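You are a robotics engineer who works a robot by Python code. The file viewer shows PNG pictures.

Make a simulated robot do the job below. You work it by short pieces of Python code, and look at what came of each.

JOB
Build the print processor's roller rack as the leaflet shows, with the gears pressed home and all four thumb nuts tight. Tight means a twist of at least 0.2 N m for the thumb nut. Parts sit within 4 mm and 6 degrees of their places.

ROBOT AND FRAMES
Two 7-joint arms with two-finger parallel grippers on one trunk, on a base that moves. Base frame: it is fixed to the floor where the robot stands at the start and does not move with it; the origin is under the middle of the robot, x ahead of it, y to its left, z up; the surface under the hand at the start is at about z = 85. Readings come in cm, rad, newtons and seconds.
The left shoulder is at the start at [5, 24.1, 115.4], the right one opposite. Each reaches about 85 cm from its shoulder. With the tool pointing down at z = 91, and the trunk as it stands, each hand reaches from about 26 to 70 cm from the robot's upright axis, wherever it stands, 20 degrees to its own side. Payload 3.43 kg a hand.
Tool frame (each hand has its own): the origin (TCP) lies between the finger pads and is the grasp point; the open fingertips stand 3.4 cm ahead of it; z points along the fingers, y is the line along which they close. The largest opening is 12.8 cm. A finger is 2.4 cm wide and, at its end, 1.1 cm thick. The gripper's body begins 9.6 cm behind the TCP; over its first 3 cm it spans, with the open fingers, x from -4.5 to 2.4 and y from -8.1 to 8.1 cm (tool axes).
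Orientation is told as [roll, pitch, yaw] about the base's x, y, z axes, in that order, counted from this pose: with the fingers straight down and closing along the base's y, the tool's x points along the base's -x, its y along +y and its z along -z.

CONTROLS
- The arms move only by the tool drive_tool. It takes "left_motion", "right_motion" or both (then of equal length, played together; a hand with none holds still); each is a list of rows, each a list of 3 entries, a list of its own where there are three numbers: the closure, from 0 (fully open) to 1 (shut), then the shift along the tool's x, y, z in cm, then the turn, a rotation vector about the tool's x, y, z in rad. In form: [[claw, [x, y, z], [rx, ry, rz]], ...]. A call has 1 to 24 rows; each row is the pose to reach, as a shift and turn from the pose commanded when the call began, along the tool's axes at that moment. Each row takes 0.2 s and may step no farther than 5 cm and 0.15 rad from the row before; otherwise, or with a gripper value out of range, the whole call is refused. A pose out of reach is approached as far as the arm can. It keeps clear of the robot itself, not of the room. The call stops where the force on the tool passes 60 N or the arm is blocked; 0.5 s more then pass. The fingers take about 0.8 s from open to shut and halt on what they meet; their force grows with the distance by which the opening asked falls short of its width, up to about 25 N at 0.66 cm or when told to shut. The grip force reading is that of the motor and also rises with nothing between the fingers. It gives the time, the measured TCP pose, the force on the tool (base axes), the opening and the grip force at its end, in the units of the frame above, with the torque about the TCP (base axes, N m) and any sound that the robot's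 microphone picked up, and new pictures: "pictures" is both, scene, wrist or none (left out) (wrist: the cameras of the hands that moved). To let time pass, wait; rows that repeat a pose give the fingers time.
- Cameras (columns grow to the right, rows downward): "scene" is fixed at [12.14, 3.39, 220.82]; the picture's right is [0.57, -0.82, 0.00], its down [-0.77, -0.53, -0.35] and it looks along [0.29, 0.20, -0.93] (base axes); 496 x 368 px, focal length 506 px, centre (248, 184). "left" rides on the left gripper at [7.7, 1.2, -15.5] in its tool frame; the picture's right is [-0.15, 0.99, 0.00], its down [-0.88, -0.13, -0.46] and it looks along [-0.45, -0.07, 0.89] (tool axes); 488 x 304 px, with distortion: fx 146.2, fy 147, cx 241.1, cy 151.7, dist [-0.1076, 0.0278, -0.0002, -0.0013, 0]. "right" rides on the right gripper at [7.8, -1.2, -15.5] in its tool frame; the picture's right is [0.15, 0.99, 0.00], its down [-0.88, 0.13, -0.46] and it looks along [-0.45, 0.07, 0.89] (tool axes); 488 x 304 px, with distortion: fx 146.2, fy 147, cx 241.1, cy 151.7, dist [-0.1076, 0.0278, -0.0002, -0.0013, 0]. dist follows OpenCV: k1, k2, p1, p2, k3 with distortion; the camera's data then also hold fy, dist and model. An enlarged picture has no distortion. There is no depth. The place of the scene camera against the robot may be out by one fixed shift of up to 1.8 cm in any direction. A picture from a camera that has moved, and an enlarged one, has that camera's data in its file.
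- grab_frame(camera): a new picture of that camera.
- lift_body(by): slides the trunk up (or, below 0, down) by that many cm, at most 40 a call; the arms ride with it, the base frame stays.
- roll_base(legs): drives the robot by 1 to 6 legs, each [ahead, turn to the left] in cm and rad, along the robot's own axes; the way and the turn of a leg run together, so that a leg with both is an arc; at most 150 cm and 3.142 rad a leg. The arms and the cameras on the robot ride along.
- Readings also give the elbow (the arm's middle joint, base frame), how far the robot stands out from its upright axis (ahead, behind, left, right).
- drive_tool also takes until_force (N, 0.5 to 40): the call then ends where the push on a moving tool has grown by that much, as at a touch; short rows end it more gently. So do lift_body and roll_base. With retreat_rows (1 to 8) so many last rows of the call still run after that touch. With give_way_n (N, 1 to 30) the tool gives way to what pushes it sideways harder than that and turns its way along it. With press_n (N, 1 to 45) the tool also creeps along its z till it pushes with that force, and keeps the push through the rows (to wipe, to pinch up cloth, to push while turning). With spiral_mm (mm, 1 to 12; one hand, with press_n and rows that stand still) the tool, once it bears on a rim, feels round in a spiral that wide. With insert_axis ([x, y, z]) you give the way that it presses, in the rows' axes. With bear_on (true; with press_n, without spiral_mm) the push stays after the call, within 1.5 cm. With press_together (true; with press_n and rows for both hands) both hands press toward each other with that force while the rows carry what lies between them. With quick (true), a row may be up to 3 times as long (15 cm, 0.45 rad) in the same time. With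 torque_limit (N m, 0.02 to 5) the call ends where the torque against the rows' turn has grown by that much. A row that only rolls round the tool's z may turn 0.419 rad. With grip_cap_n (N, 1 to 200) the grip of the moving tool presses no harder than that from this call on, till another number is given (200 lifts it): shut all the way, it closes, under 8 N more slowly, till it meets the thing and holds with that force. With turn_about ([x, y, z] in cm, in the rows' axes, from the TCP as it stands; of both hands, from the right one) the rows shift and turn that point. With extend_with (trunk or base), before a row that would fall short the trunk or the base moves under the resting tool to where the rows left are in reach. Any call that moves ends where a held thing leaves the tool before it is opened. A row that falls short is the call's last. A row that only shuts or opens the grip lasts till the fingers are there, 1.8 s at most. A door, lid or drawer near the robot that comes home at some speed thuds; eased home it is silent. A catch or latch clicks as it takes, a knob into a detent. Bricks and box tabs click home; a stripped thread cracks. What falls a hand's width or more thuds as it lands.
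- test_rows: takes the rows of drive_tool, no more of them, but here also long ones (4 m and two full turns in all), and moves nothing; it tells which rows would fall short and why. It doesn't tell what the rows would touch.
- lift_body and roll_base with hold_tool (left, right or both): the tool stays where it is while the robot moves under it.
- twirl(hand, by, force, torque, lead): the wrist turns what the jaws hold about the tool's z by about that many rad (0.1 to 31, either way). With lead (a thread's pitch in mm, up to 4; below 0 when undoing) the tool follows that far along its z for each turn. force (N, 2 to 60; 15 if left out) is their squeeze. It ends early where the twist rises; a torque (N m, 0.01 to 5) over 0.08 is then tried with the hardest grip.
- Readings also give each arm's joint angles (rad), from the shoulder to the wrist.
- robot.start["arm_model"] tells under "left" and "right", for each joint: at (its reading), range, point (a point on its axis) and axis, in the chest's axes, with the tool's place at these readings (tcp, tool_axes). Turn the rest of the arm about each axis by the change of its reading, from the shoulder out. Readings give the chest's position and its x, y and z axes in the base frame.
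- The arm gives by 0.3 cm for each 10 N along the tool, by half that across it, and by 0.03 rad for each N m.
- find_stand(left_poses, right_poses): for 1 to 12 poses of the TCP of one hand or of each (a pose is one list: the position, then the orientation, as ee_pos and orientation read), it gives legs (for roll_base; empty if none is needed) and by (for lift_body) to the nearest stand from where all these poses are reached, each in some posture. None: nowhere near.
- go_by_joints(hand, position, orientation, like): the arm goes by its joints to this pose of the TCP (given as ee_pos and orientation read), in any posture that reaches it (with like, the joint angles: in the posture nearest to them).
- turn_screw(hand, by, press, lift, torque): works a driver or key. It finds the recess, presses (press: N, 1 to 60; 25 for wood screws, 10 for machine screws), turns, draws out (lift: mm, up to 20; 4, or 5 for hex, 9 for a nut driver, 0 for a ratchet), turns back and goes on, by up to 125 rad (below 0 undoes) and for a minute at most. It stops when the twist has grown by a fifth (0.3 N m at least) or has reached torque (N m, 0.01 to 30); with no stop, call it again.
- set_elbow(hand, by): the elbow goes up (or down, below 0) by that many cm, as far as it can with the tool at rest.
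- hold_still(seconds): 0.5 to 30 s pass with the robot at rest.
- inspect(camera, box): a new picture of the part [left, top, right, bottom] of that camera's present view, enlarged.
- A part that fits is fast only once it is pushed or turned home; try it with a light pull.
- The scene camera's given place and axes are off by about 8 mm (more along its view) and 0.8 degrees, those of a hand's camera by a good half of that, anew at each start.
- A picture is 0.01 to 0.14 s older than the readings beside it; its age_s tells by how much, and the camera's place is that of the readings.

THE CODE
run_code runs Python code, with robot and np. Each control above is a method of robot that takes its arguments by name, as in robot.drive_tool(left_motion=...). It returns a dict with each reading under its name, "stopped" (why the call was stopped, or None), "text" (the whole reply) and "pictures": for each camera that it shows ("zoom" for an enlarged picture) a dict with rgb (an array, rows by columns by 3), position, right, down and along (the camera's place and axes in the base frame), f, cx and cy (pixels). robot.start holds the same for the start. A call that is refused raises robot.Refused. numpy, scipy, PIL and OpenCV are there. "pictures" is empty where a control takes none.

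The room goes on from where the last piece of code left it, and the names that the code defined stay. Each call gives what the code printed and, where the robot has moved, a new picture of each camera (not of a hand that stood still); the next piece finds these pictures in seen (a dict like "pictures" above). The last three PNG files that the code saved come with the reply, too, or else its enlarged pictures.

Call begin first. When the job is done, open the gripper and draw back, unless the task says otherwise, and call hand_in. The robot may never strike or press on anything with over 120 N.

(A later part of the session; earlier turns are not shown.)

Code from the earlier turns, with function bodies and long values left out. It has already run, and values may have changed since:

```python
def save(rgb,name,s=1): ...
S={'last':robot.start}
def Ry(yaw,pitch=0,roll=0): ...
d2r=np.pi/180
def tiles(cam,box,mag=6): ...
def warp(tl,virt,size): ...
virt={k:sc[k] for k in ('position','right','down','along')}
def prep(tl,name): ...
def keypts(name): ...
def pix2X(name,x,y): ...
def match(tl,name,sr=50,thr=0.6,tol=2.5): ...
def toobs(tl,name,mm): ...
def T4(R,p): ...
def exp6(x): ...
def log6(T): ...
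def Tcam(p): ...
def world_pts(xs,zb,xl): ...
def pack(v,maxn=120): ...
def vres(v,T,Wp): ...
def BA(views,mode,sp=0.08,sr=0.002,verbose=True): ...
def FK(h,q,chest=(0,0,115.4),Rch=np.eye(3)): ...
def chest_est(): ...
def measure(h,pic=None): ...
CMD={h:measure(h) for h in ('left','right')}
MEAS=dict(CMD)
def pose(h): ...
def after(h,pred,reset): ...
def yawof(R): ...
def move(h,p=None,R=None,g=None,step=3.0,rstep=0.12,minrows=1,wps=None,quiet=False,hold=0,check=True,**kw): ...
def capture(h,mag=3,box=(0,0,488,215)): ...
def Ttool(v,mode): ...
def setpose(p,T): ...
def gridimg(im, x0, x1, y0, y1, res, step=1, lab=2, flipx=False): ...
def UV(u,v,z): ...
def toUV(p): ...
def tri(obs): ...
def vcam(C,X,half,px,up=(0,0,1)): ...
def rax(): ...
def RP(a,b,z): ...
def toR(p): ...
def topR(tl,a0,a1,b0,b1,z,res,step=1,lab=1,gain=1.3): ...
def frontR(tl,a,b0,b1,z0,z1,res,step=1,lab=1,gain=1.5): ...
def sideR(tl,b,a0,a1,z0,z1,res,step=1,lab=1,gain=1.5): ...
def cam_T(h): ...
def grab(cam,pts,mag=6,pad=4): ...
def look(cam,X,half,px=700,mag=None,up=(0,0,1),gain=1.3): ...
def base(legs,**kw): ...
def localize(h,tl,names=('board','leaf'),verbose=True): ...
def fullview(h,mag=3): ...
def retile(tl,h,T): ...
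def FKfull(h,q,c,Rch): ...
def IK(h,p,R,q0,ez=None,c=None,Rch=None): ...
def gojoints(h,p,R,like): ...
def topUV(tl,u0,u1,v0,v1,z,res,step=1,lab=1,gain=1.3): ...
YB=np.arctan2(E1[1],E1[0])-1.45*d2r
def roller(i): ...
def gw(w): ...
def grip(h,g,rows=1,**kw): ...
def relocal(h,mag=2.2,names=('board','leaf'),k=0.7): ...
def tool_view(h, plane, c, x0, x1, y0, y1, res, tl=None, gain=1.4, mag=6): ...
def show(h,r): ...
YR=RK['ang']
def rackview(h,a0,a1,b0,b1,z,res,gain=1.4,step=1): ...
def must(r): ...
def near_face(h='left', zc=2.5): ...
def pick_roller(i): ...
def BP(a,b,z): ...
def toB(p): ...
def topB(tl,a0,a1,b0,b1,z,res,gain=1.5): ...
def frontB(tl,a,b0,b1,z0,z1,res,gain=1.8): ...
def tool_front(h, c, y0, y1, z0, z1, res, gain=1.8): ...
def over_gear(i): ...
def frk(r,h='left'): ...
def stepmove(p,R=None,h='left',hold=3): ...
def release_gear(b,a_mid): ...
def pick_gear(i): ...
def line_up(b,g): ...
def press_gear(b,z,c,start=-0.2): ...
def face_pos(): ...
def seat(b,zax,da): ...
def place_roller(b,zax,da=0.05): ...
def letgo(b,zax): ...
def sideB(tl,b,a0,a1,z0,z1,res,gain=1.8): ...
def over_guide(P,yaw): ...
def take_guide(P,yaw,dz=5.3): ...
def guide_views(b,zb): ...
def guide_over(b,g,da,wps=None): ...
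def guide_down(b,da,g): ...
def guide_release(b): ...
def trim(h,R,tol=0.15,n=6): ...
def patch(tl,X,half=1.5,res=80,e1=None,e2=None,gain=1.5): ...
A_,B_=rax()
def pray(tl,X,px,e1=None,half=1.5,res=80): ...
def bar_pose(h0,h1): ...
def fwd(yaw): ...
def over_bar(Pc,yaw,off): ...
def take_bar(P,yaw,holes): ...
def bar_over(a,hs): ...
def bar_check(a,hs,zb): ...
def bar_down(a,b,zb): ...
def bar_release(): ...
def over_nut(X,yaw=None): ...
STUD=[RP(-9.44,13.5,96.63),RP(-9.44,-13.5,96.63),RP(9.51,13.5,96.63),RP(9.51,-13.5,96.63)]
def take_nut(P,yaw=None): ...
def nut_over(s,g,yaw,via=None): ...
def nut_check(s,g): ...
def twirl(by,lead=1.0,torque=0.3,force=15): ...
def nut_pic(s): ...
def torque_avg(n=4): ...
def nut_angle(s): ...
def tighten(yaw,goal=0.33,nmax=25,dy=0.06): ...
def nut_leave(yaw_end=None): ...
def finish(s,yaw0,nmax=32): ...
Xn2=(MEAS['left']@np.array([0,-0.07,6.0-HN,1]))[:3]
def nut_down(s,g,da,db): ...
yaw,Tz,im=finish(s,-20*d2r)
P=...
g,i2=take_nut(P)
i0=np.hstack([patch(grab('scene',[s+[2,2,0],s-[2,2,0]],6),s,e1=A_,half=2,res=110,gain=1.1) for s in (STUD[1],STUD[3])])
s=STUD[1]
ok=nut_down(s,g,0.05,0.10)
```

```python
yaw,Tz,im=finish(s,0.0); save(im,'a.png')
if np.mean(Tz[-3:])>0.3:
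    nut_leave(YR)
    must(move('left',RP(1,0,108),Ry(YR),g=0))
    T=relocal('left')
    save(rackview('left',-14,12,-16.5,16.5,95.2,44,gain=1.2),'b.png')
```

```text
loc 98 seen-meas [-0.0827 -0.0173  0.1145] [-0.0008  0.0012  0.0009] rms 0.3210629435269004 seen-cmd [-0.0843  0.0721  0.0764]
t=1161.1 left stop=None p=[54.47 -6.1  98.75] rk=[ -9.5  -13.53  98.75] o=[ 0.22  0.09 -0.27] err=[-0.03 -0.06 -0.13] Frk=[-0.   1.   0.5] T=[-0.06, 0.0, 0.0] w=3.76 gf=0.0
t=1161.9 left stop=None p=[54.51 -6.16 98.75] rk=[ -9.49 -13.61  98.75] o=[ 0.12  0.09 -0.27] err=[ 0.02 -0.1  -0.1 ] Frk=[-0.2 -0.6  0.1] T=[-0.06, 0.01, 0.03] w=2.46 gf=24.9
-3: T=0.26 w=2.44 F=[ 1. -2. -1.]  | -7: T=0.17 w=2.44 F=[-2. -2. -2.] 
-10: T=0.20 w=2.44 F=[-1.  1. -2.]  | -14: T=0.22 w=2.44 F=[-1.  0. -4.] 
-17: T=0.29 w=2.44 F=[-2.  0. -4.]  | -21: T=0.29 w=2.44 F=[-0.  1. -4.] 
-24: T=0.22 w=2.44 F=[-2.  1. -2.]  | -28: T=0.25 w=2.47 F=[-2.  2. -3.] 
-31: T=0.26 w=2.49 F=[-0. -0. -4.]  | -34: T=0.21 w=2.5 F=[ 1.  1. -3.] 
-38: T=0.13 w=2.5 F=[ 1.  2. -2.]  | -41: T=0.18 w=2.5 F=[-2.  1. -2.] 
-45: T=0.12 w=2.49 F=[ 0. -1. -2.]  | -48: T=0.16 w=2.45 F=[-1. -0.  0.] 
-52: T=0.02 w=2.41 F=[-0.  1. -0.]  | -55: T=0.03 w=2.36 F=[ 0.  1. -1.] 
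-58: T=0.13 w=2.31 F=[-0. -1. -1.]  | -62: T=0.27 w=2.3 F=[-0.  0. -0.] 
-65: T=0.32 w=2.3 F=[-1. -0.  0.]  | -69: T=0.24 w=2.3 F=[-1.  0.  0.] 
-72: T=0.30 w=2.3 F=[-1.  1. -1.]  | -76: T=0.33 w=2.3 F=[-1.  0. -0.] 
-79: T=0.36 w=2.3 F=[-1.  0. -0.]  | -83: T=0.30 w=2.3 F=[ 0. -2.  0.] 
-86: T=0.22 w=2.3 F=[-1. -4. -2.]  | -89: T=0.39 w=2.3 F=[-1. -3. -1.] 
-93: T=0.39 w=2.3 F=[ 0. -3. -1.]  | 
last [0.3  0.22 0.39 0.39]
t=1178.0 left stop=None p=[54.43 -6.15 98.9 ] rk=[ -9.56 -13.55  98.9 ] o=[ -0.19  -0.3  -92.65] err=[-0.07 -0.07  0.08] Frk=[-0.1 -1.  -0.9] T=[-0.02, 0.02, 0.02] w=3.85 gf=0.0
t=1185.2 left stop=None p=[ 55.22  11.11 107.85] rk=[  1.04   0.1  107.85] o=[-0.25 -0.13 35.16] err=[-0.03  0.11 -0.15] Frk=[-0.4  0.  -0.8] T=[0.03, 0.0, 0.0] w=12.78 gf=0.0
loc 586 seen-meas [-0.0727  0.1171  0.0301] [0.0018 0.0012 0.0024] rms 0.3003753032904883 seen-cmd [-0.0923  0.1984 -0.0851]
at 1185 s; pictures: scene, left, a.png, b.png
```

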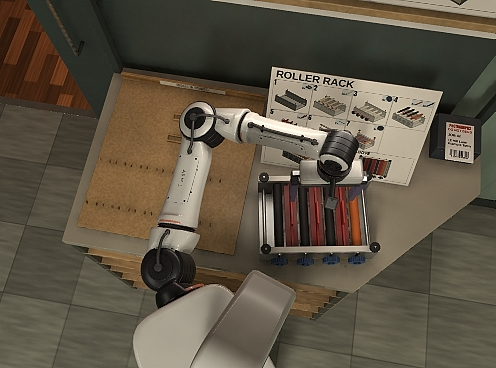

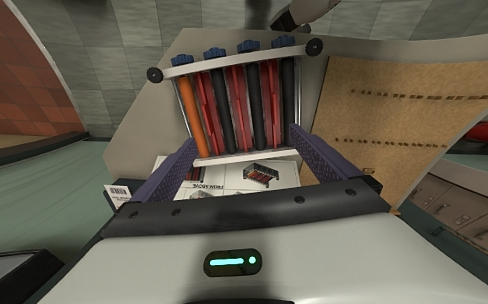

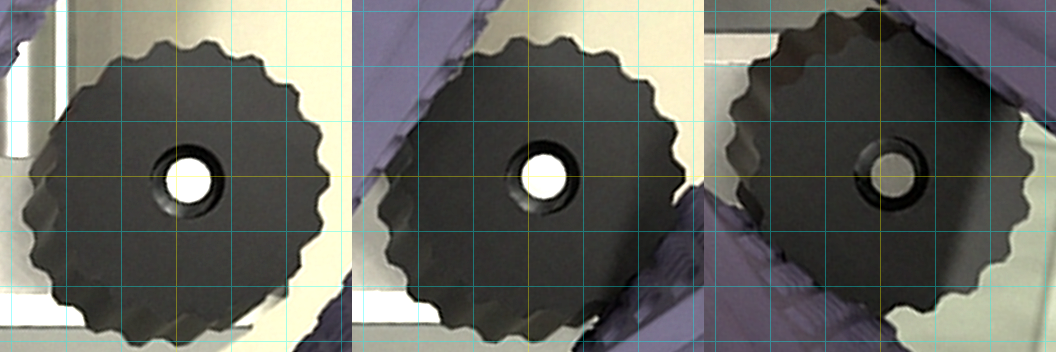

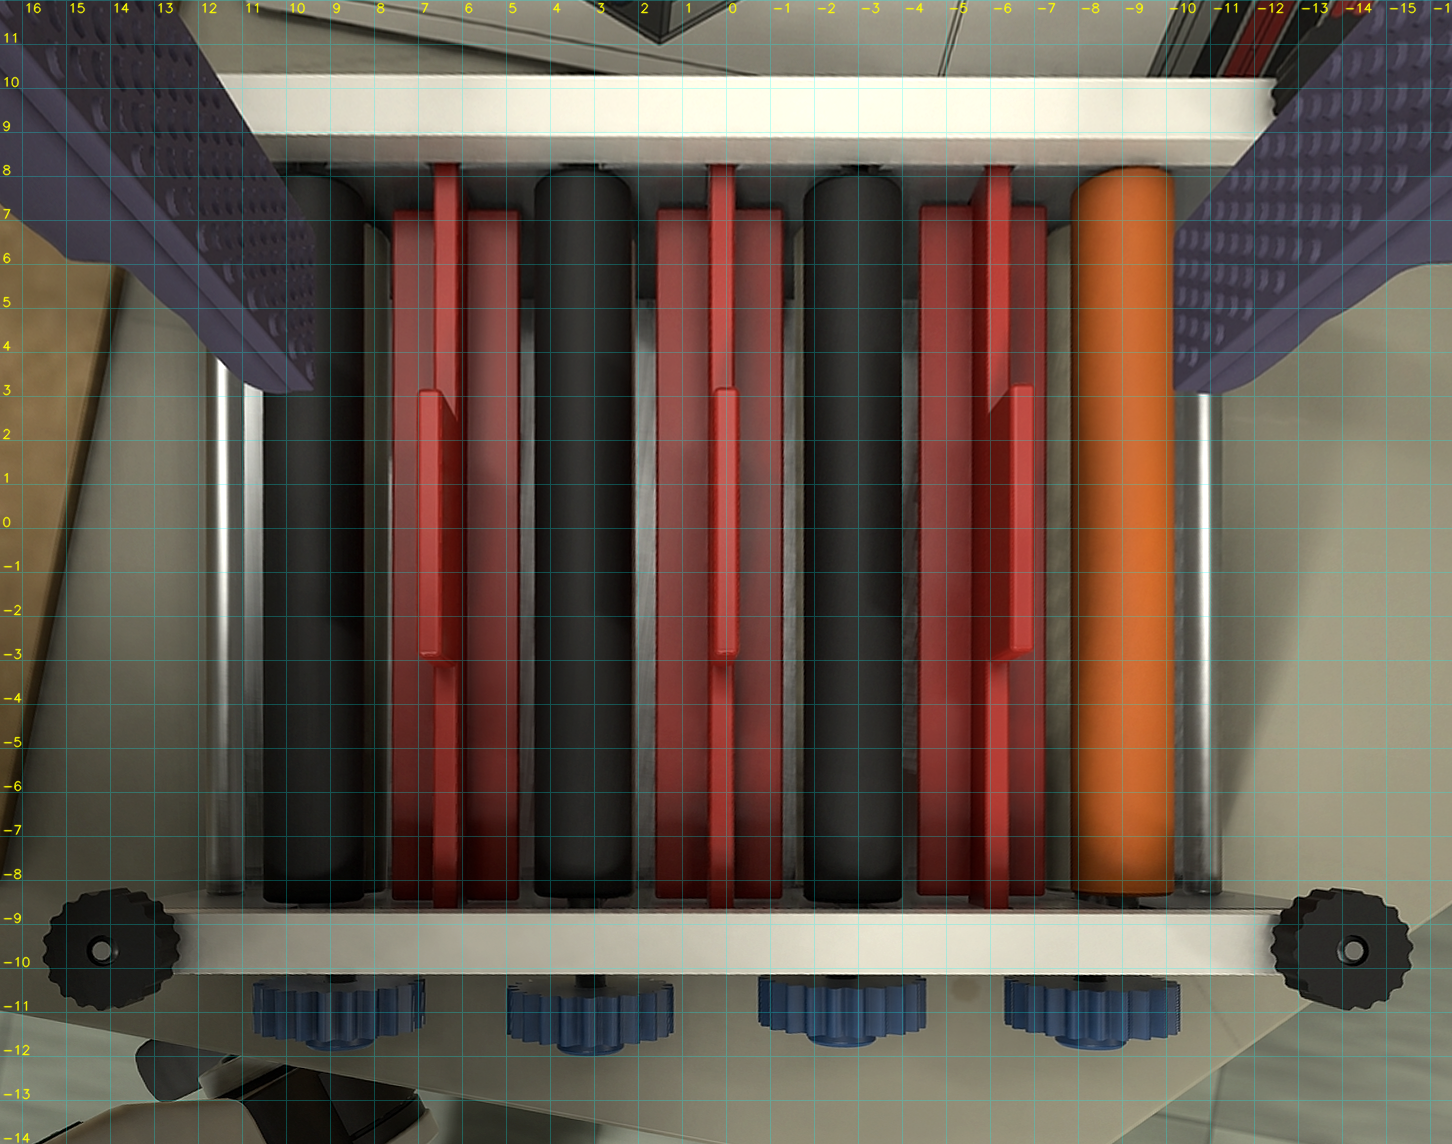

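```python
must(move('left',RP(0,2,108),Ry(YR),quiet=True))
r=base([[0,24*d2r]])
def recheck(s,yaw0=0.0):
    p,_=pose('left')
    must(move('left',wps=[([p[0],p[1],106],None),([s[0],s[1],106],Ry(yaw0)),(s+[0,0,5],None)],g=gw(3.8),quiet=True))
    relocal('left'); must(move('left',s+[0,0,2.25],Ry(yaw0),step=0.8,until_force=5))
    relocal('left'); must(move('left',s+[0,0,2.25],Ry(yaw0),quiet=True))
    i0=nut_angle(s); grip('left',1.0)
    yaw,Tz=tighten(yaw0,goal=0.28,nmax=30,dy=0.035)
    im=np.hstack([i0,nut_angle(s)]); nut_leave(); return im
i1=recheck(STUD[2]); i2=recheck(STUD[0],-20*d2r); save(np.vstack([i1,i2]),'a.png')
```

```text
t 1187.7 stopped None base [4.36, 8.8, -0.066] chest [  4.19   8.59 116.95] uv [  7.4306   6.0109 116.95  ] head -3.767194504692735 [49.7, 28.0, 54.6, 60.5]
loc 701 seen-meas [0.0154 0.0521 0.1128] [0.0016 0.0003 0.0005] rms 0.33341990462827653 seen-cmd [0.0044 0.0517 0.145 ]
t=1192.6 left stop=None p=[54.52 26.9  98.7 ] rk=[ 9.57 13.41 98.7 ] o=[ 0.28  0.03 -0.04] err=[ 0.1  -0.04 -0.18] Frk=[ 0.2 -0.5  0.5] T=[0.01, 0.02, 0.02] w=3.78 gf=0.0
loc 600 seen-meas [-0.0058  0.0453  0.1017] [0.0016 0.0007 0.0004] rms 0.3942156766414843 seen-cmd [ 0.0683  0.0167 -0.0364]
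t=1194.6 left stop=None p=[54.42 26.92 98.8 ] rk=[ 9.5  13.48 98.8 ] o=[-0.12 -0.27  0.01] err=[-0.   -0.   -0.07] Frk=[0.4 0.6 0.4] T=[0.03, 0.04, 0.01] w=2.38 gf=25.2
-2: T=-0.10 w=2.36 F=[-0.  4.  1.]  | -4: T=0.17 w=2.38 F=[-2.  1.  0.] 
-6: T=0.20 w=2.36 F=[-1.  3.  0.]  | -8: T=0.27 w=2.36 F=[-1.  4.  0.] 
-10: T=0.29 w=2.35 F=[0. 3. 0.]  | -12: T=0.30 w=2.35 F=[-1.  4.  0.] 

last [0.2  0.27 0.29 0.3 ]
t=1198.7 left stop=None p=[54.35 26.83 98.78] rk=[ 9.39 13.45 98.78] o=[  0.03   0.01 -11.89] err=[-0.07 -0.09 -0.07] Frk=[1.4 1.4 0.3] T=[0.01, -0.01, 0.04] w=3.83 gf=0.2
loc 538 seen-meas [-0.0931  0.0489  0.1871] [0.0027 0.0019 0.0005] rms 0.3914825444320279 seen-cmd [0.0302 0.0203 0.1044]
t=1205.8 left stop=None p=[39.02 15.91 98.83] rk=[-9.43 13.37 98.83] o=[ -0.06  -0.01 -19.92] err=[ 0.08 -0.1  -0.05] Frk=[ 0.5 -1.   0. ] T=[-0.02, 0.04, -0.01] w=3.83 gf=0.0
loc 498 seen-meas [-0.0816  0.0746  0.1502] [0.0026 0.0007 0.0012] rms 0.3770136473623956 seen-cmd [-0.0196 -0.0031  0.1111]
t=1207.0 left stop=None p=[38.92 15.95 98.69] rk=[-9.49 13.45 98.69] o=[ -0.34  -0.14 -19.84] err=[ 0.   -0.07 -0.14] Frk=[-0.2 -0.5  0.1] T=[0.01, 0.02, -0.03] w=2.49 gf=25.5
-22: T=0.05 w=2.49 F=[ 0. -1. -1.]  | -24: T=0.13 w=2.48 F=[-0.  0.  0.] 
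-26: T=0.10 w=2.45 F=[-0.  0. -1.]  | -28: T=0.08 w=2.42 F=[ 0. -1.  1.] 
-30: T=0.08 w=2.38 F=[-1.  0. -0.]  | -32: T=-0.01 w=2.37 F=[-1. -2.  0.] 
-34: T=0.03 w=2.32 F=[ 1. -1.  0.]  | -36: T=0.23 w=2.32 F=[ 1. -2. -1.] 
-38: T=0.28 w=2.31 F=[ 0. -3.  0.]  | -40: T=0.34 w=2.31 F=[-0. -0.  1.] 

last [0.03 0.23 0.28 0.34]
t=1213.3 left stop=None p=[38.9  16.   98.69] rk=[-9.47 13.5  98.69] o=[ -0.15   0.07 -39.82] err=[-0.02 -0.   -0.11] Frk=[-0.2 -0.  -0.1] T=[-0.02, -0.04, 0.01] w=3.83 gf=0.0
at 1217 s; pictures: scene, right, left, a.png
```

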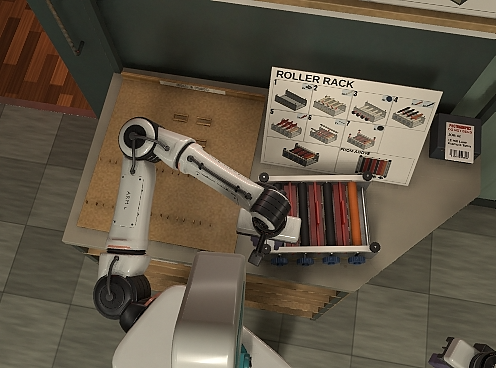

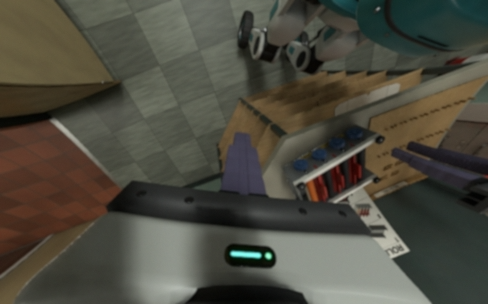

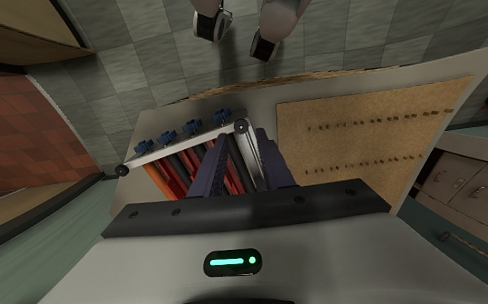

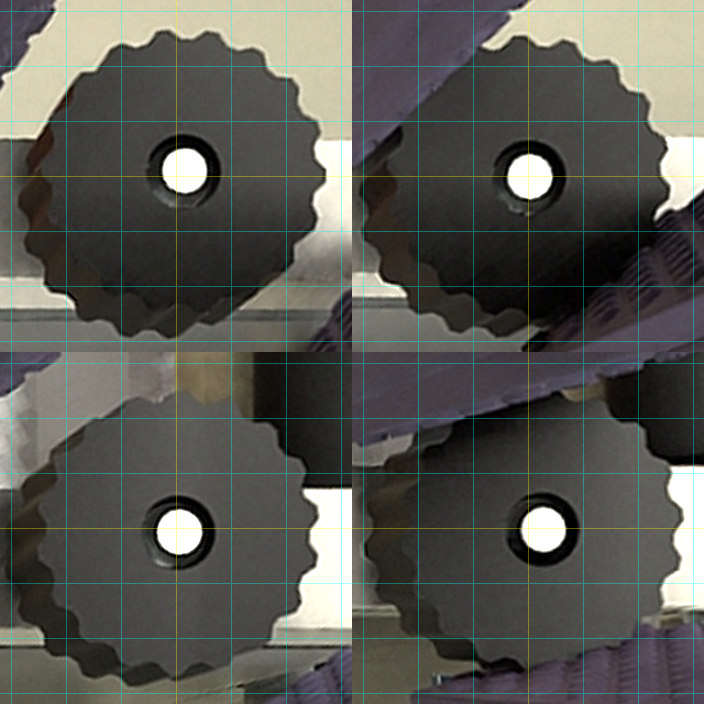

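```python
must(move('left',wps=[(RP(-9,13.5,107),None),(RP(-11,3,105),Ry(YR,-0.35))],g=0))
a=look('left',RP(-10,0,92),17,1100,gain=1.5); save(a['rgb'][250:850],'a.png')
must(move('left',wps=[(RP(-9,12,108),Ry(YR)),([34,52,110],Ry(15*d2r))]))
grip('right',0.0)
T1=tiles('scene',[60,55,485,300]); M1=warp(T1,virt,(425*6,245*6)); save(M1['rgb'],'b.png',0.6)
print(S['last']['left_gripper_width'],S['last']['right_gripper_width'])
```

```text
t=1218.5 left stop=None p=[ 43.68   6.53 105.12] rk=[-11.03   3.01 105.12] o=[  0.11 -20.21  35.06] err=[-0.03 -0.01  0.12] Frk=[ 0.1 -0.2  0. ] T=[-0.01, -0.01, -0.02] w=12.79 gf=0.0
Traceback (most recent call last):
  File "code114", line 3, in <module>
    must(move('left',wps=[(RP(-9,12,108),Ry(YR)),([34,52,110],Ry(15*d2r))]))
         ~~~~^^^^^^^^^^^^^^^^^^^^^^^^^^^^^^^^^^^^^^^^^^^^^^^^^^^^^^^^^^^^^^
  File "code16", line 49, in move
    if 'every row is in reach' not in tr['text']: raise RuntimeError('not moved: '+tr['text'])
                                                  ^^^^^^^^^^^^^^^^^^^^^^^^^^^^^^^^^^^^^^^^^^^^
RuntimeError: not moved: left hand would fall short: row 2 (row 2: joint 1, 6 at its end (1 is at the shoulder); short by 6.7 cm and 0.07 rad; another posture of the arm reaches the last pose; with extend_with the robot looks for a place from which the rows are in reach)
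at 1218 s; pictures: scene, left, a.png
```

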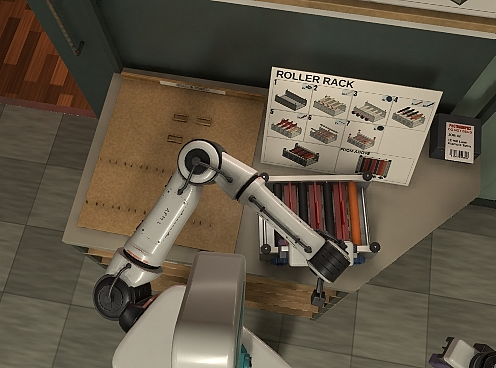

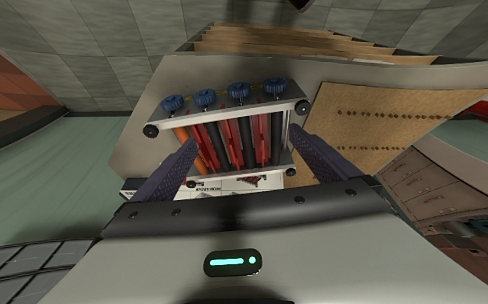

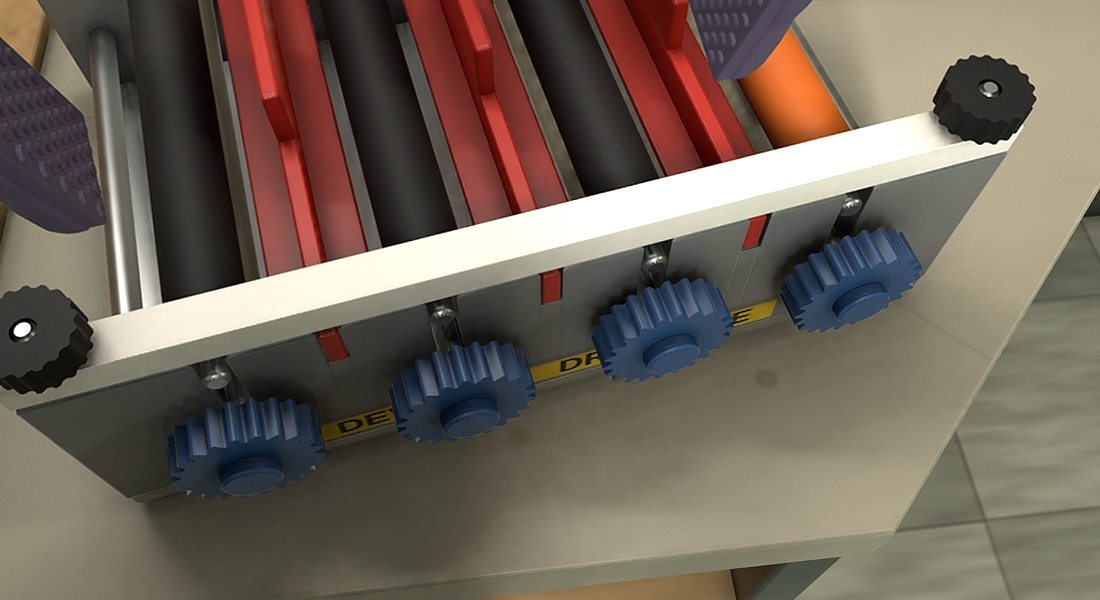

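```python
must(move('left',wps=[(RP(-9,12,107),Ry(YR)),(BP(58,36,104),Ry(YB))]))
grip('right',0.0)
T1=tiles('scene',[60,55,485,300]); M1=warp(T1,virt,(425*6,245*6)); save(M1['rgb'],'b.png',0.6)
print(S['last']['left_gripper_width'],S['last']['right_gripper_width'])
```

```text
t=1222.6 left stop=None p=[ 38.82  56.19 103.98] rk=[ 13.63  46.4  103.98] o=[-0.04 -0.02 23.31] err=[ 0.06  0.   -0.02] Frk=[0.5 0.3 0.2] T=[0.05, -0.04, 0.01] w=12.79 gf=0.0
t=1223.9 right stop=None p=[ 37.28 -28.68 108.03] rk=[-36.55 -22.07 108.03] o=[11.54 -0.09 -1.06] err=[ 0.03 -0.03  0.08] Frk=[-0.2 -0.   0.1] T=[-0.02, 0.01, -0.01] w=12.78 gf=0.0
12.79 12.78
at 1224 s; pictures: scene, right, left, b.png
```

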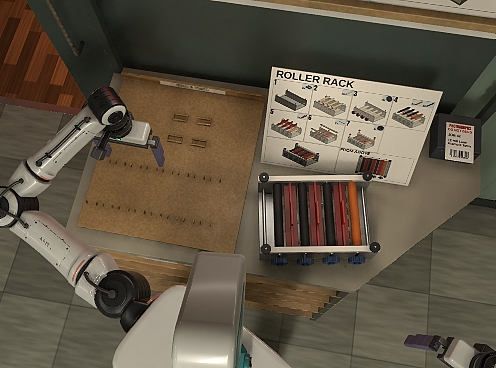

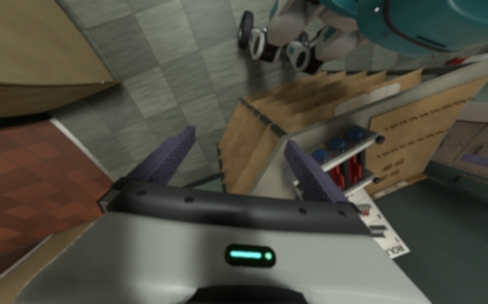

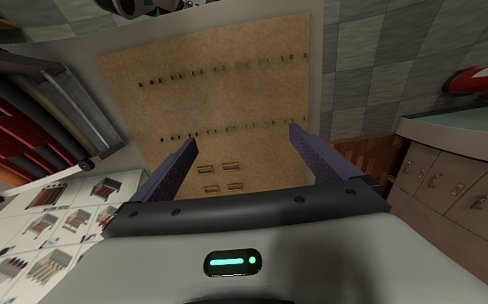

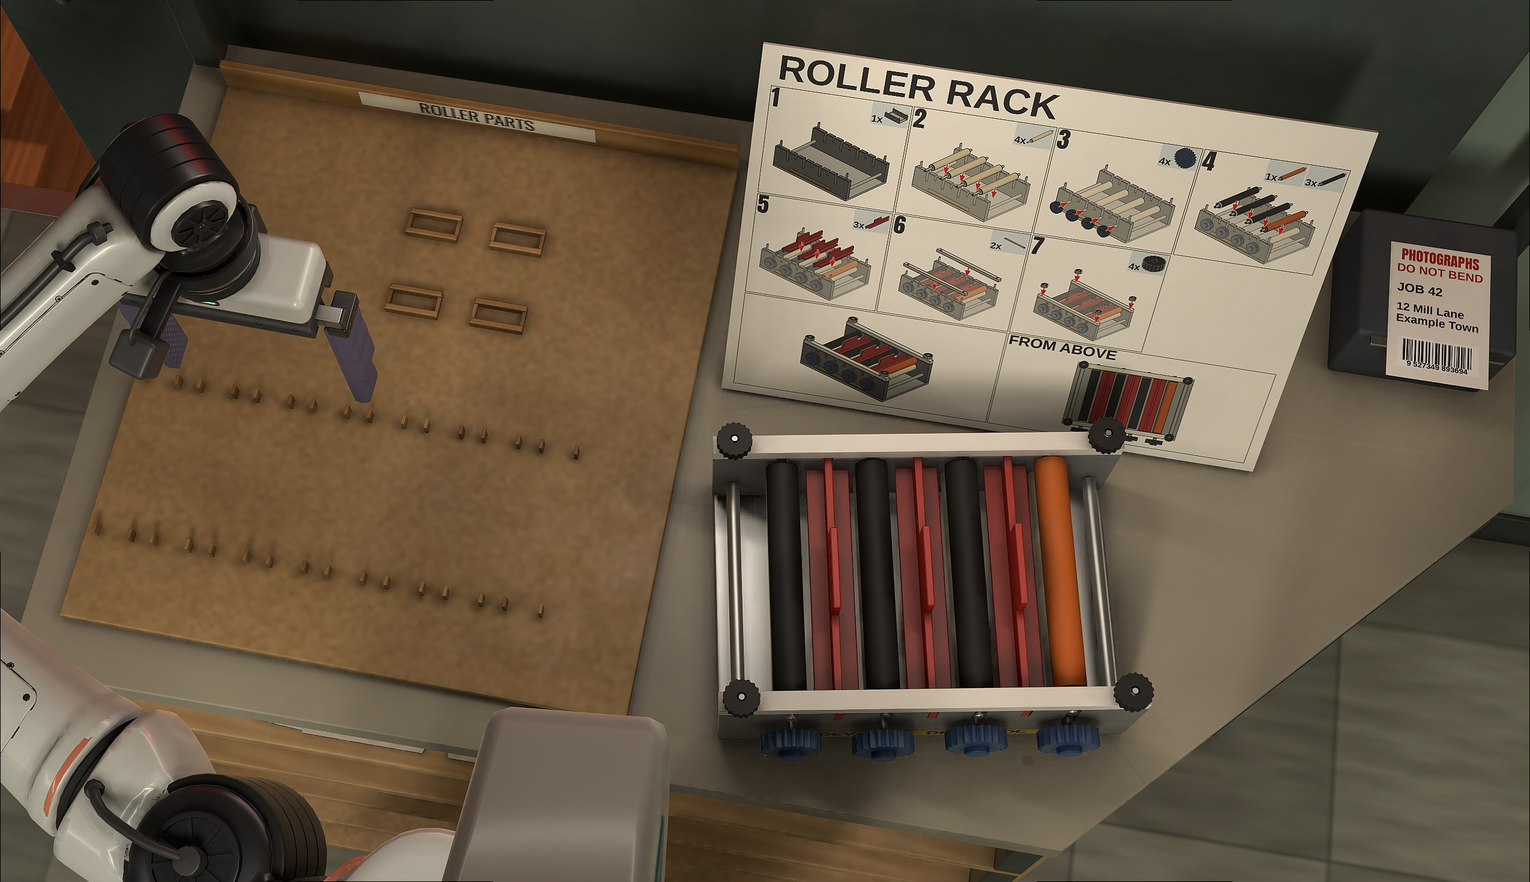

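Request:
hand_in()

```text
Handed in.
```

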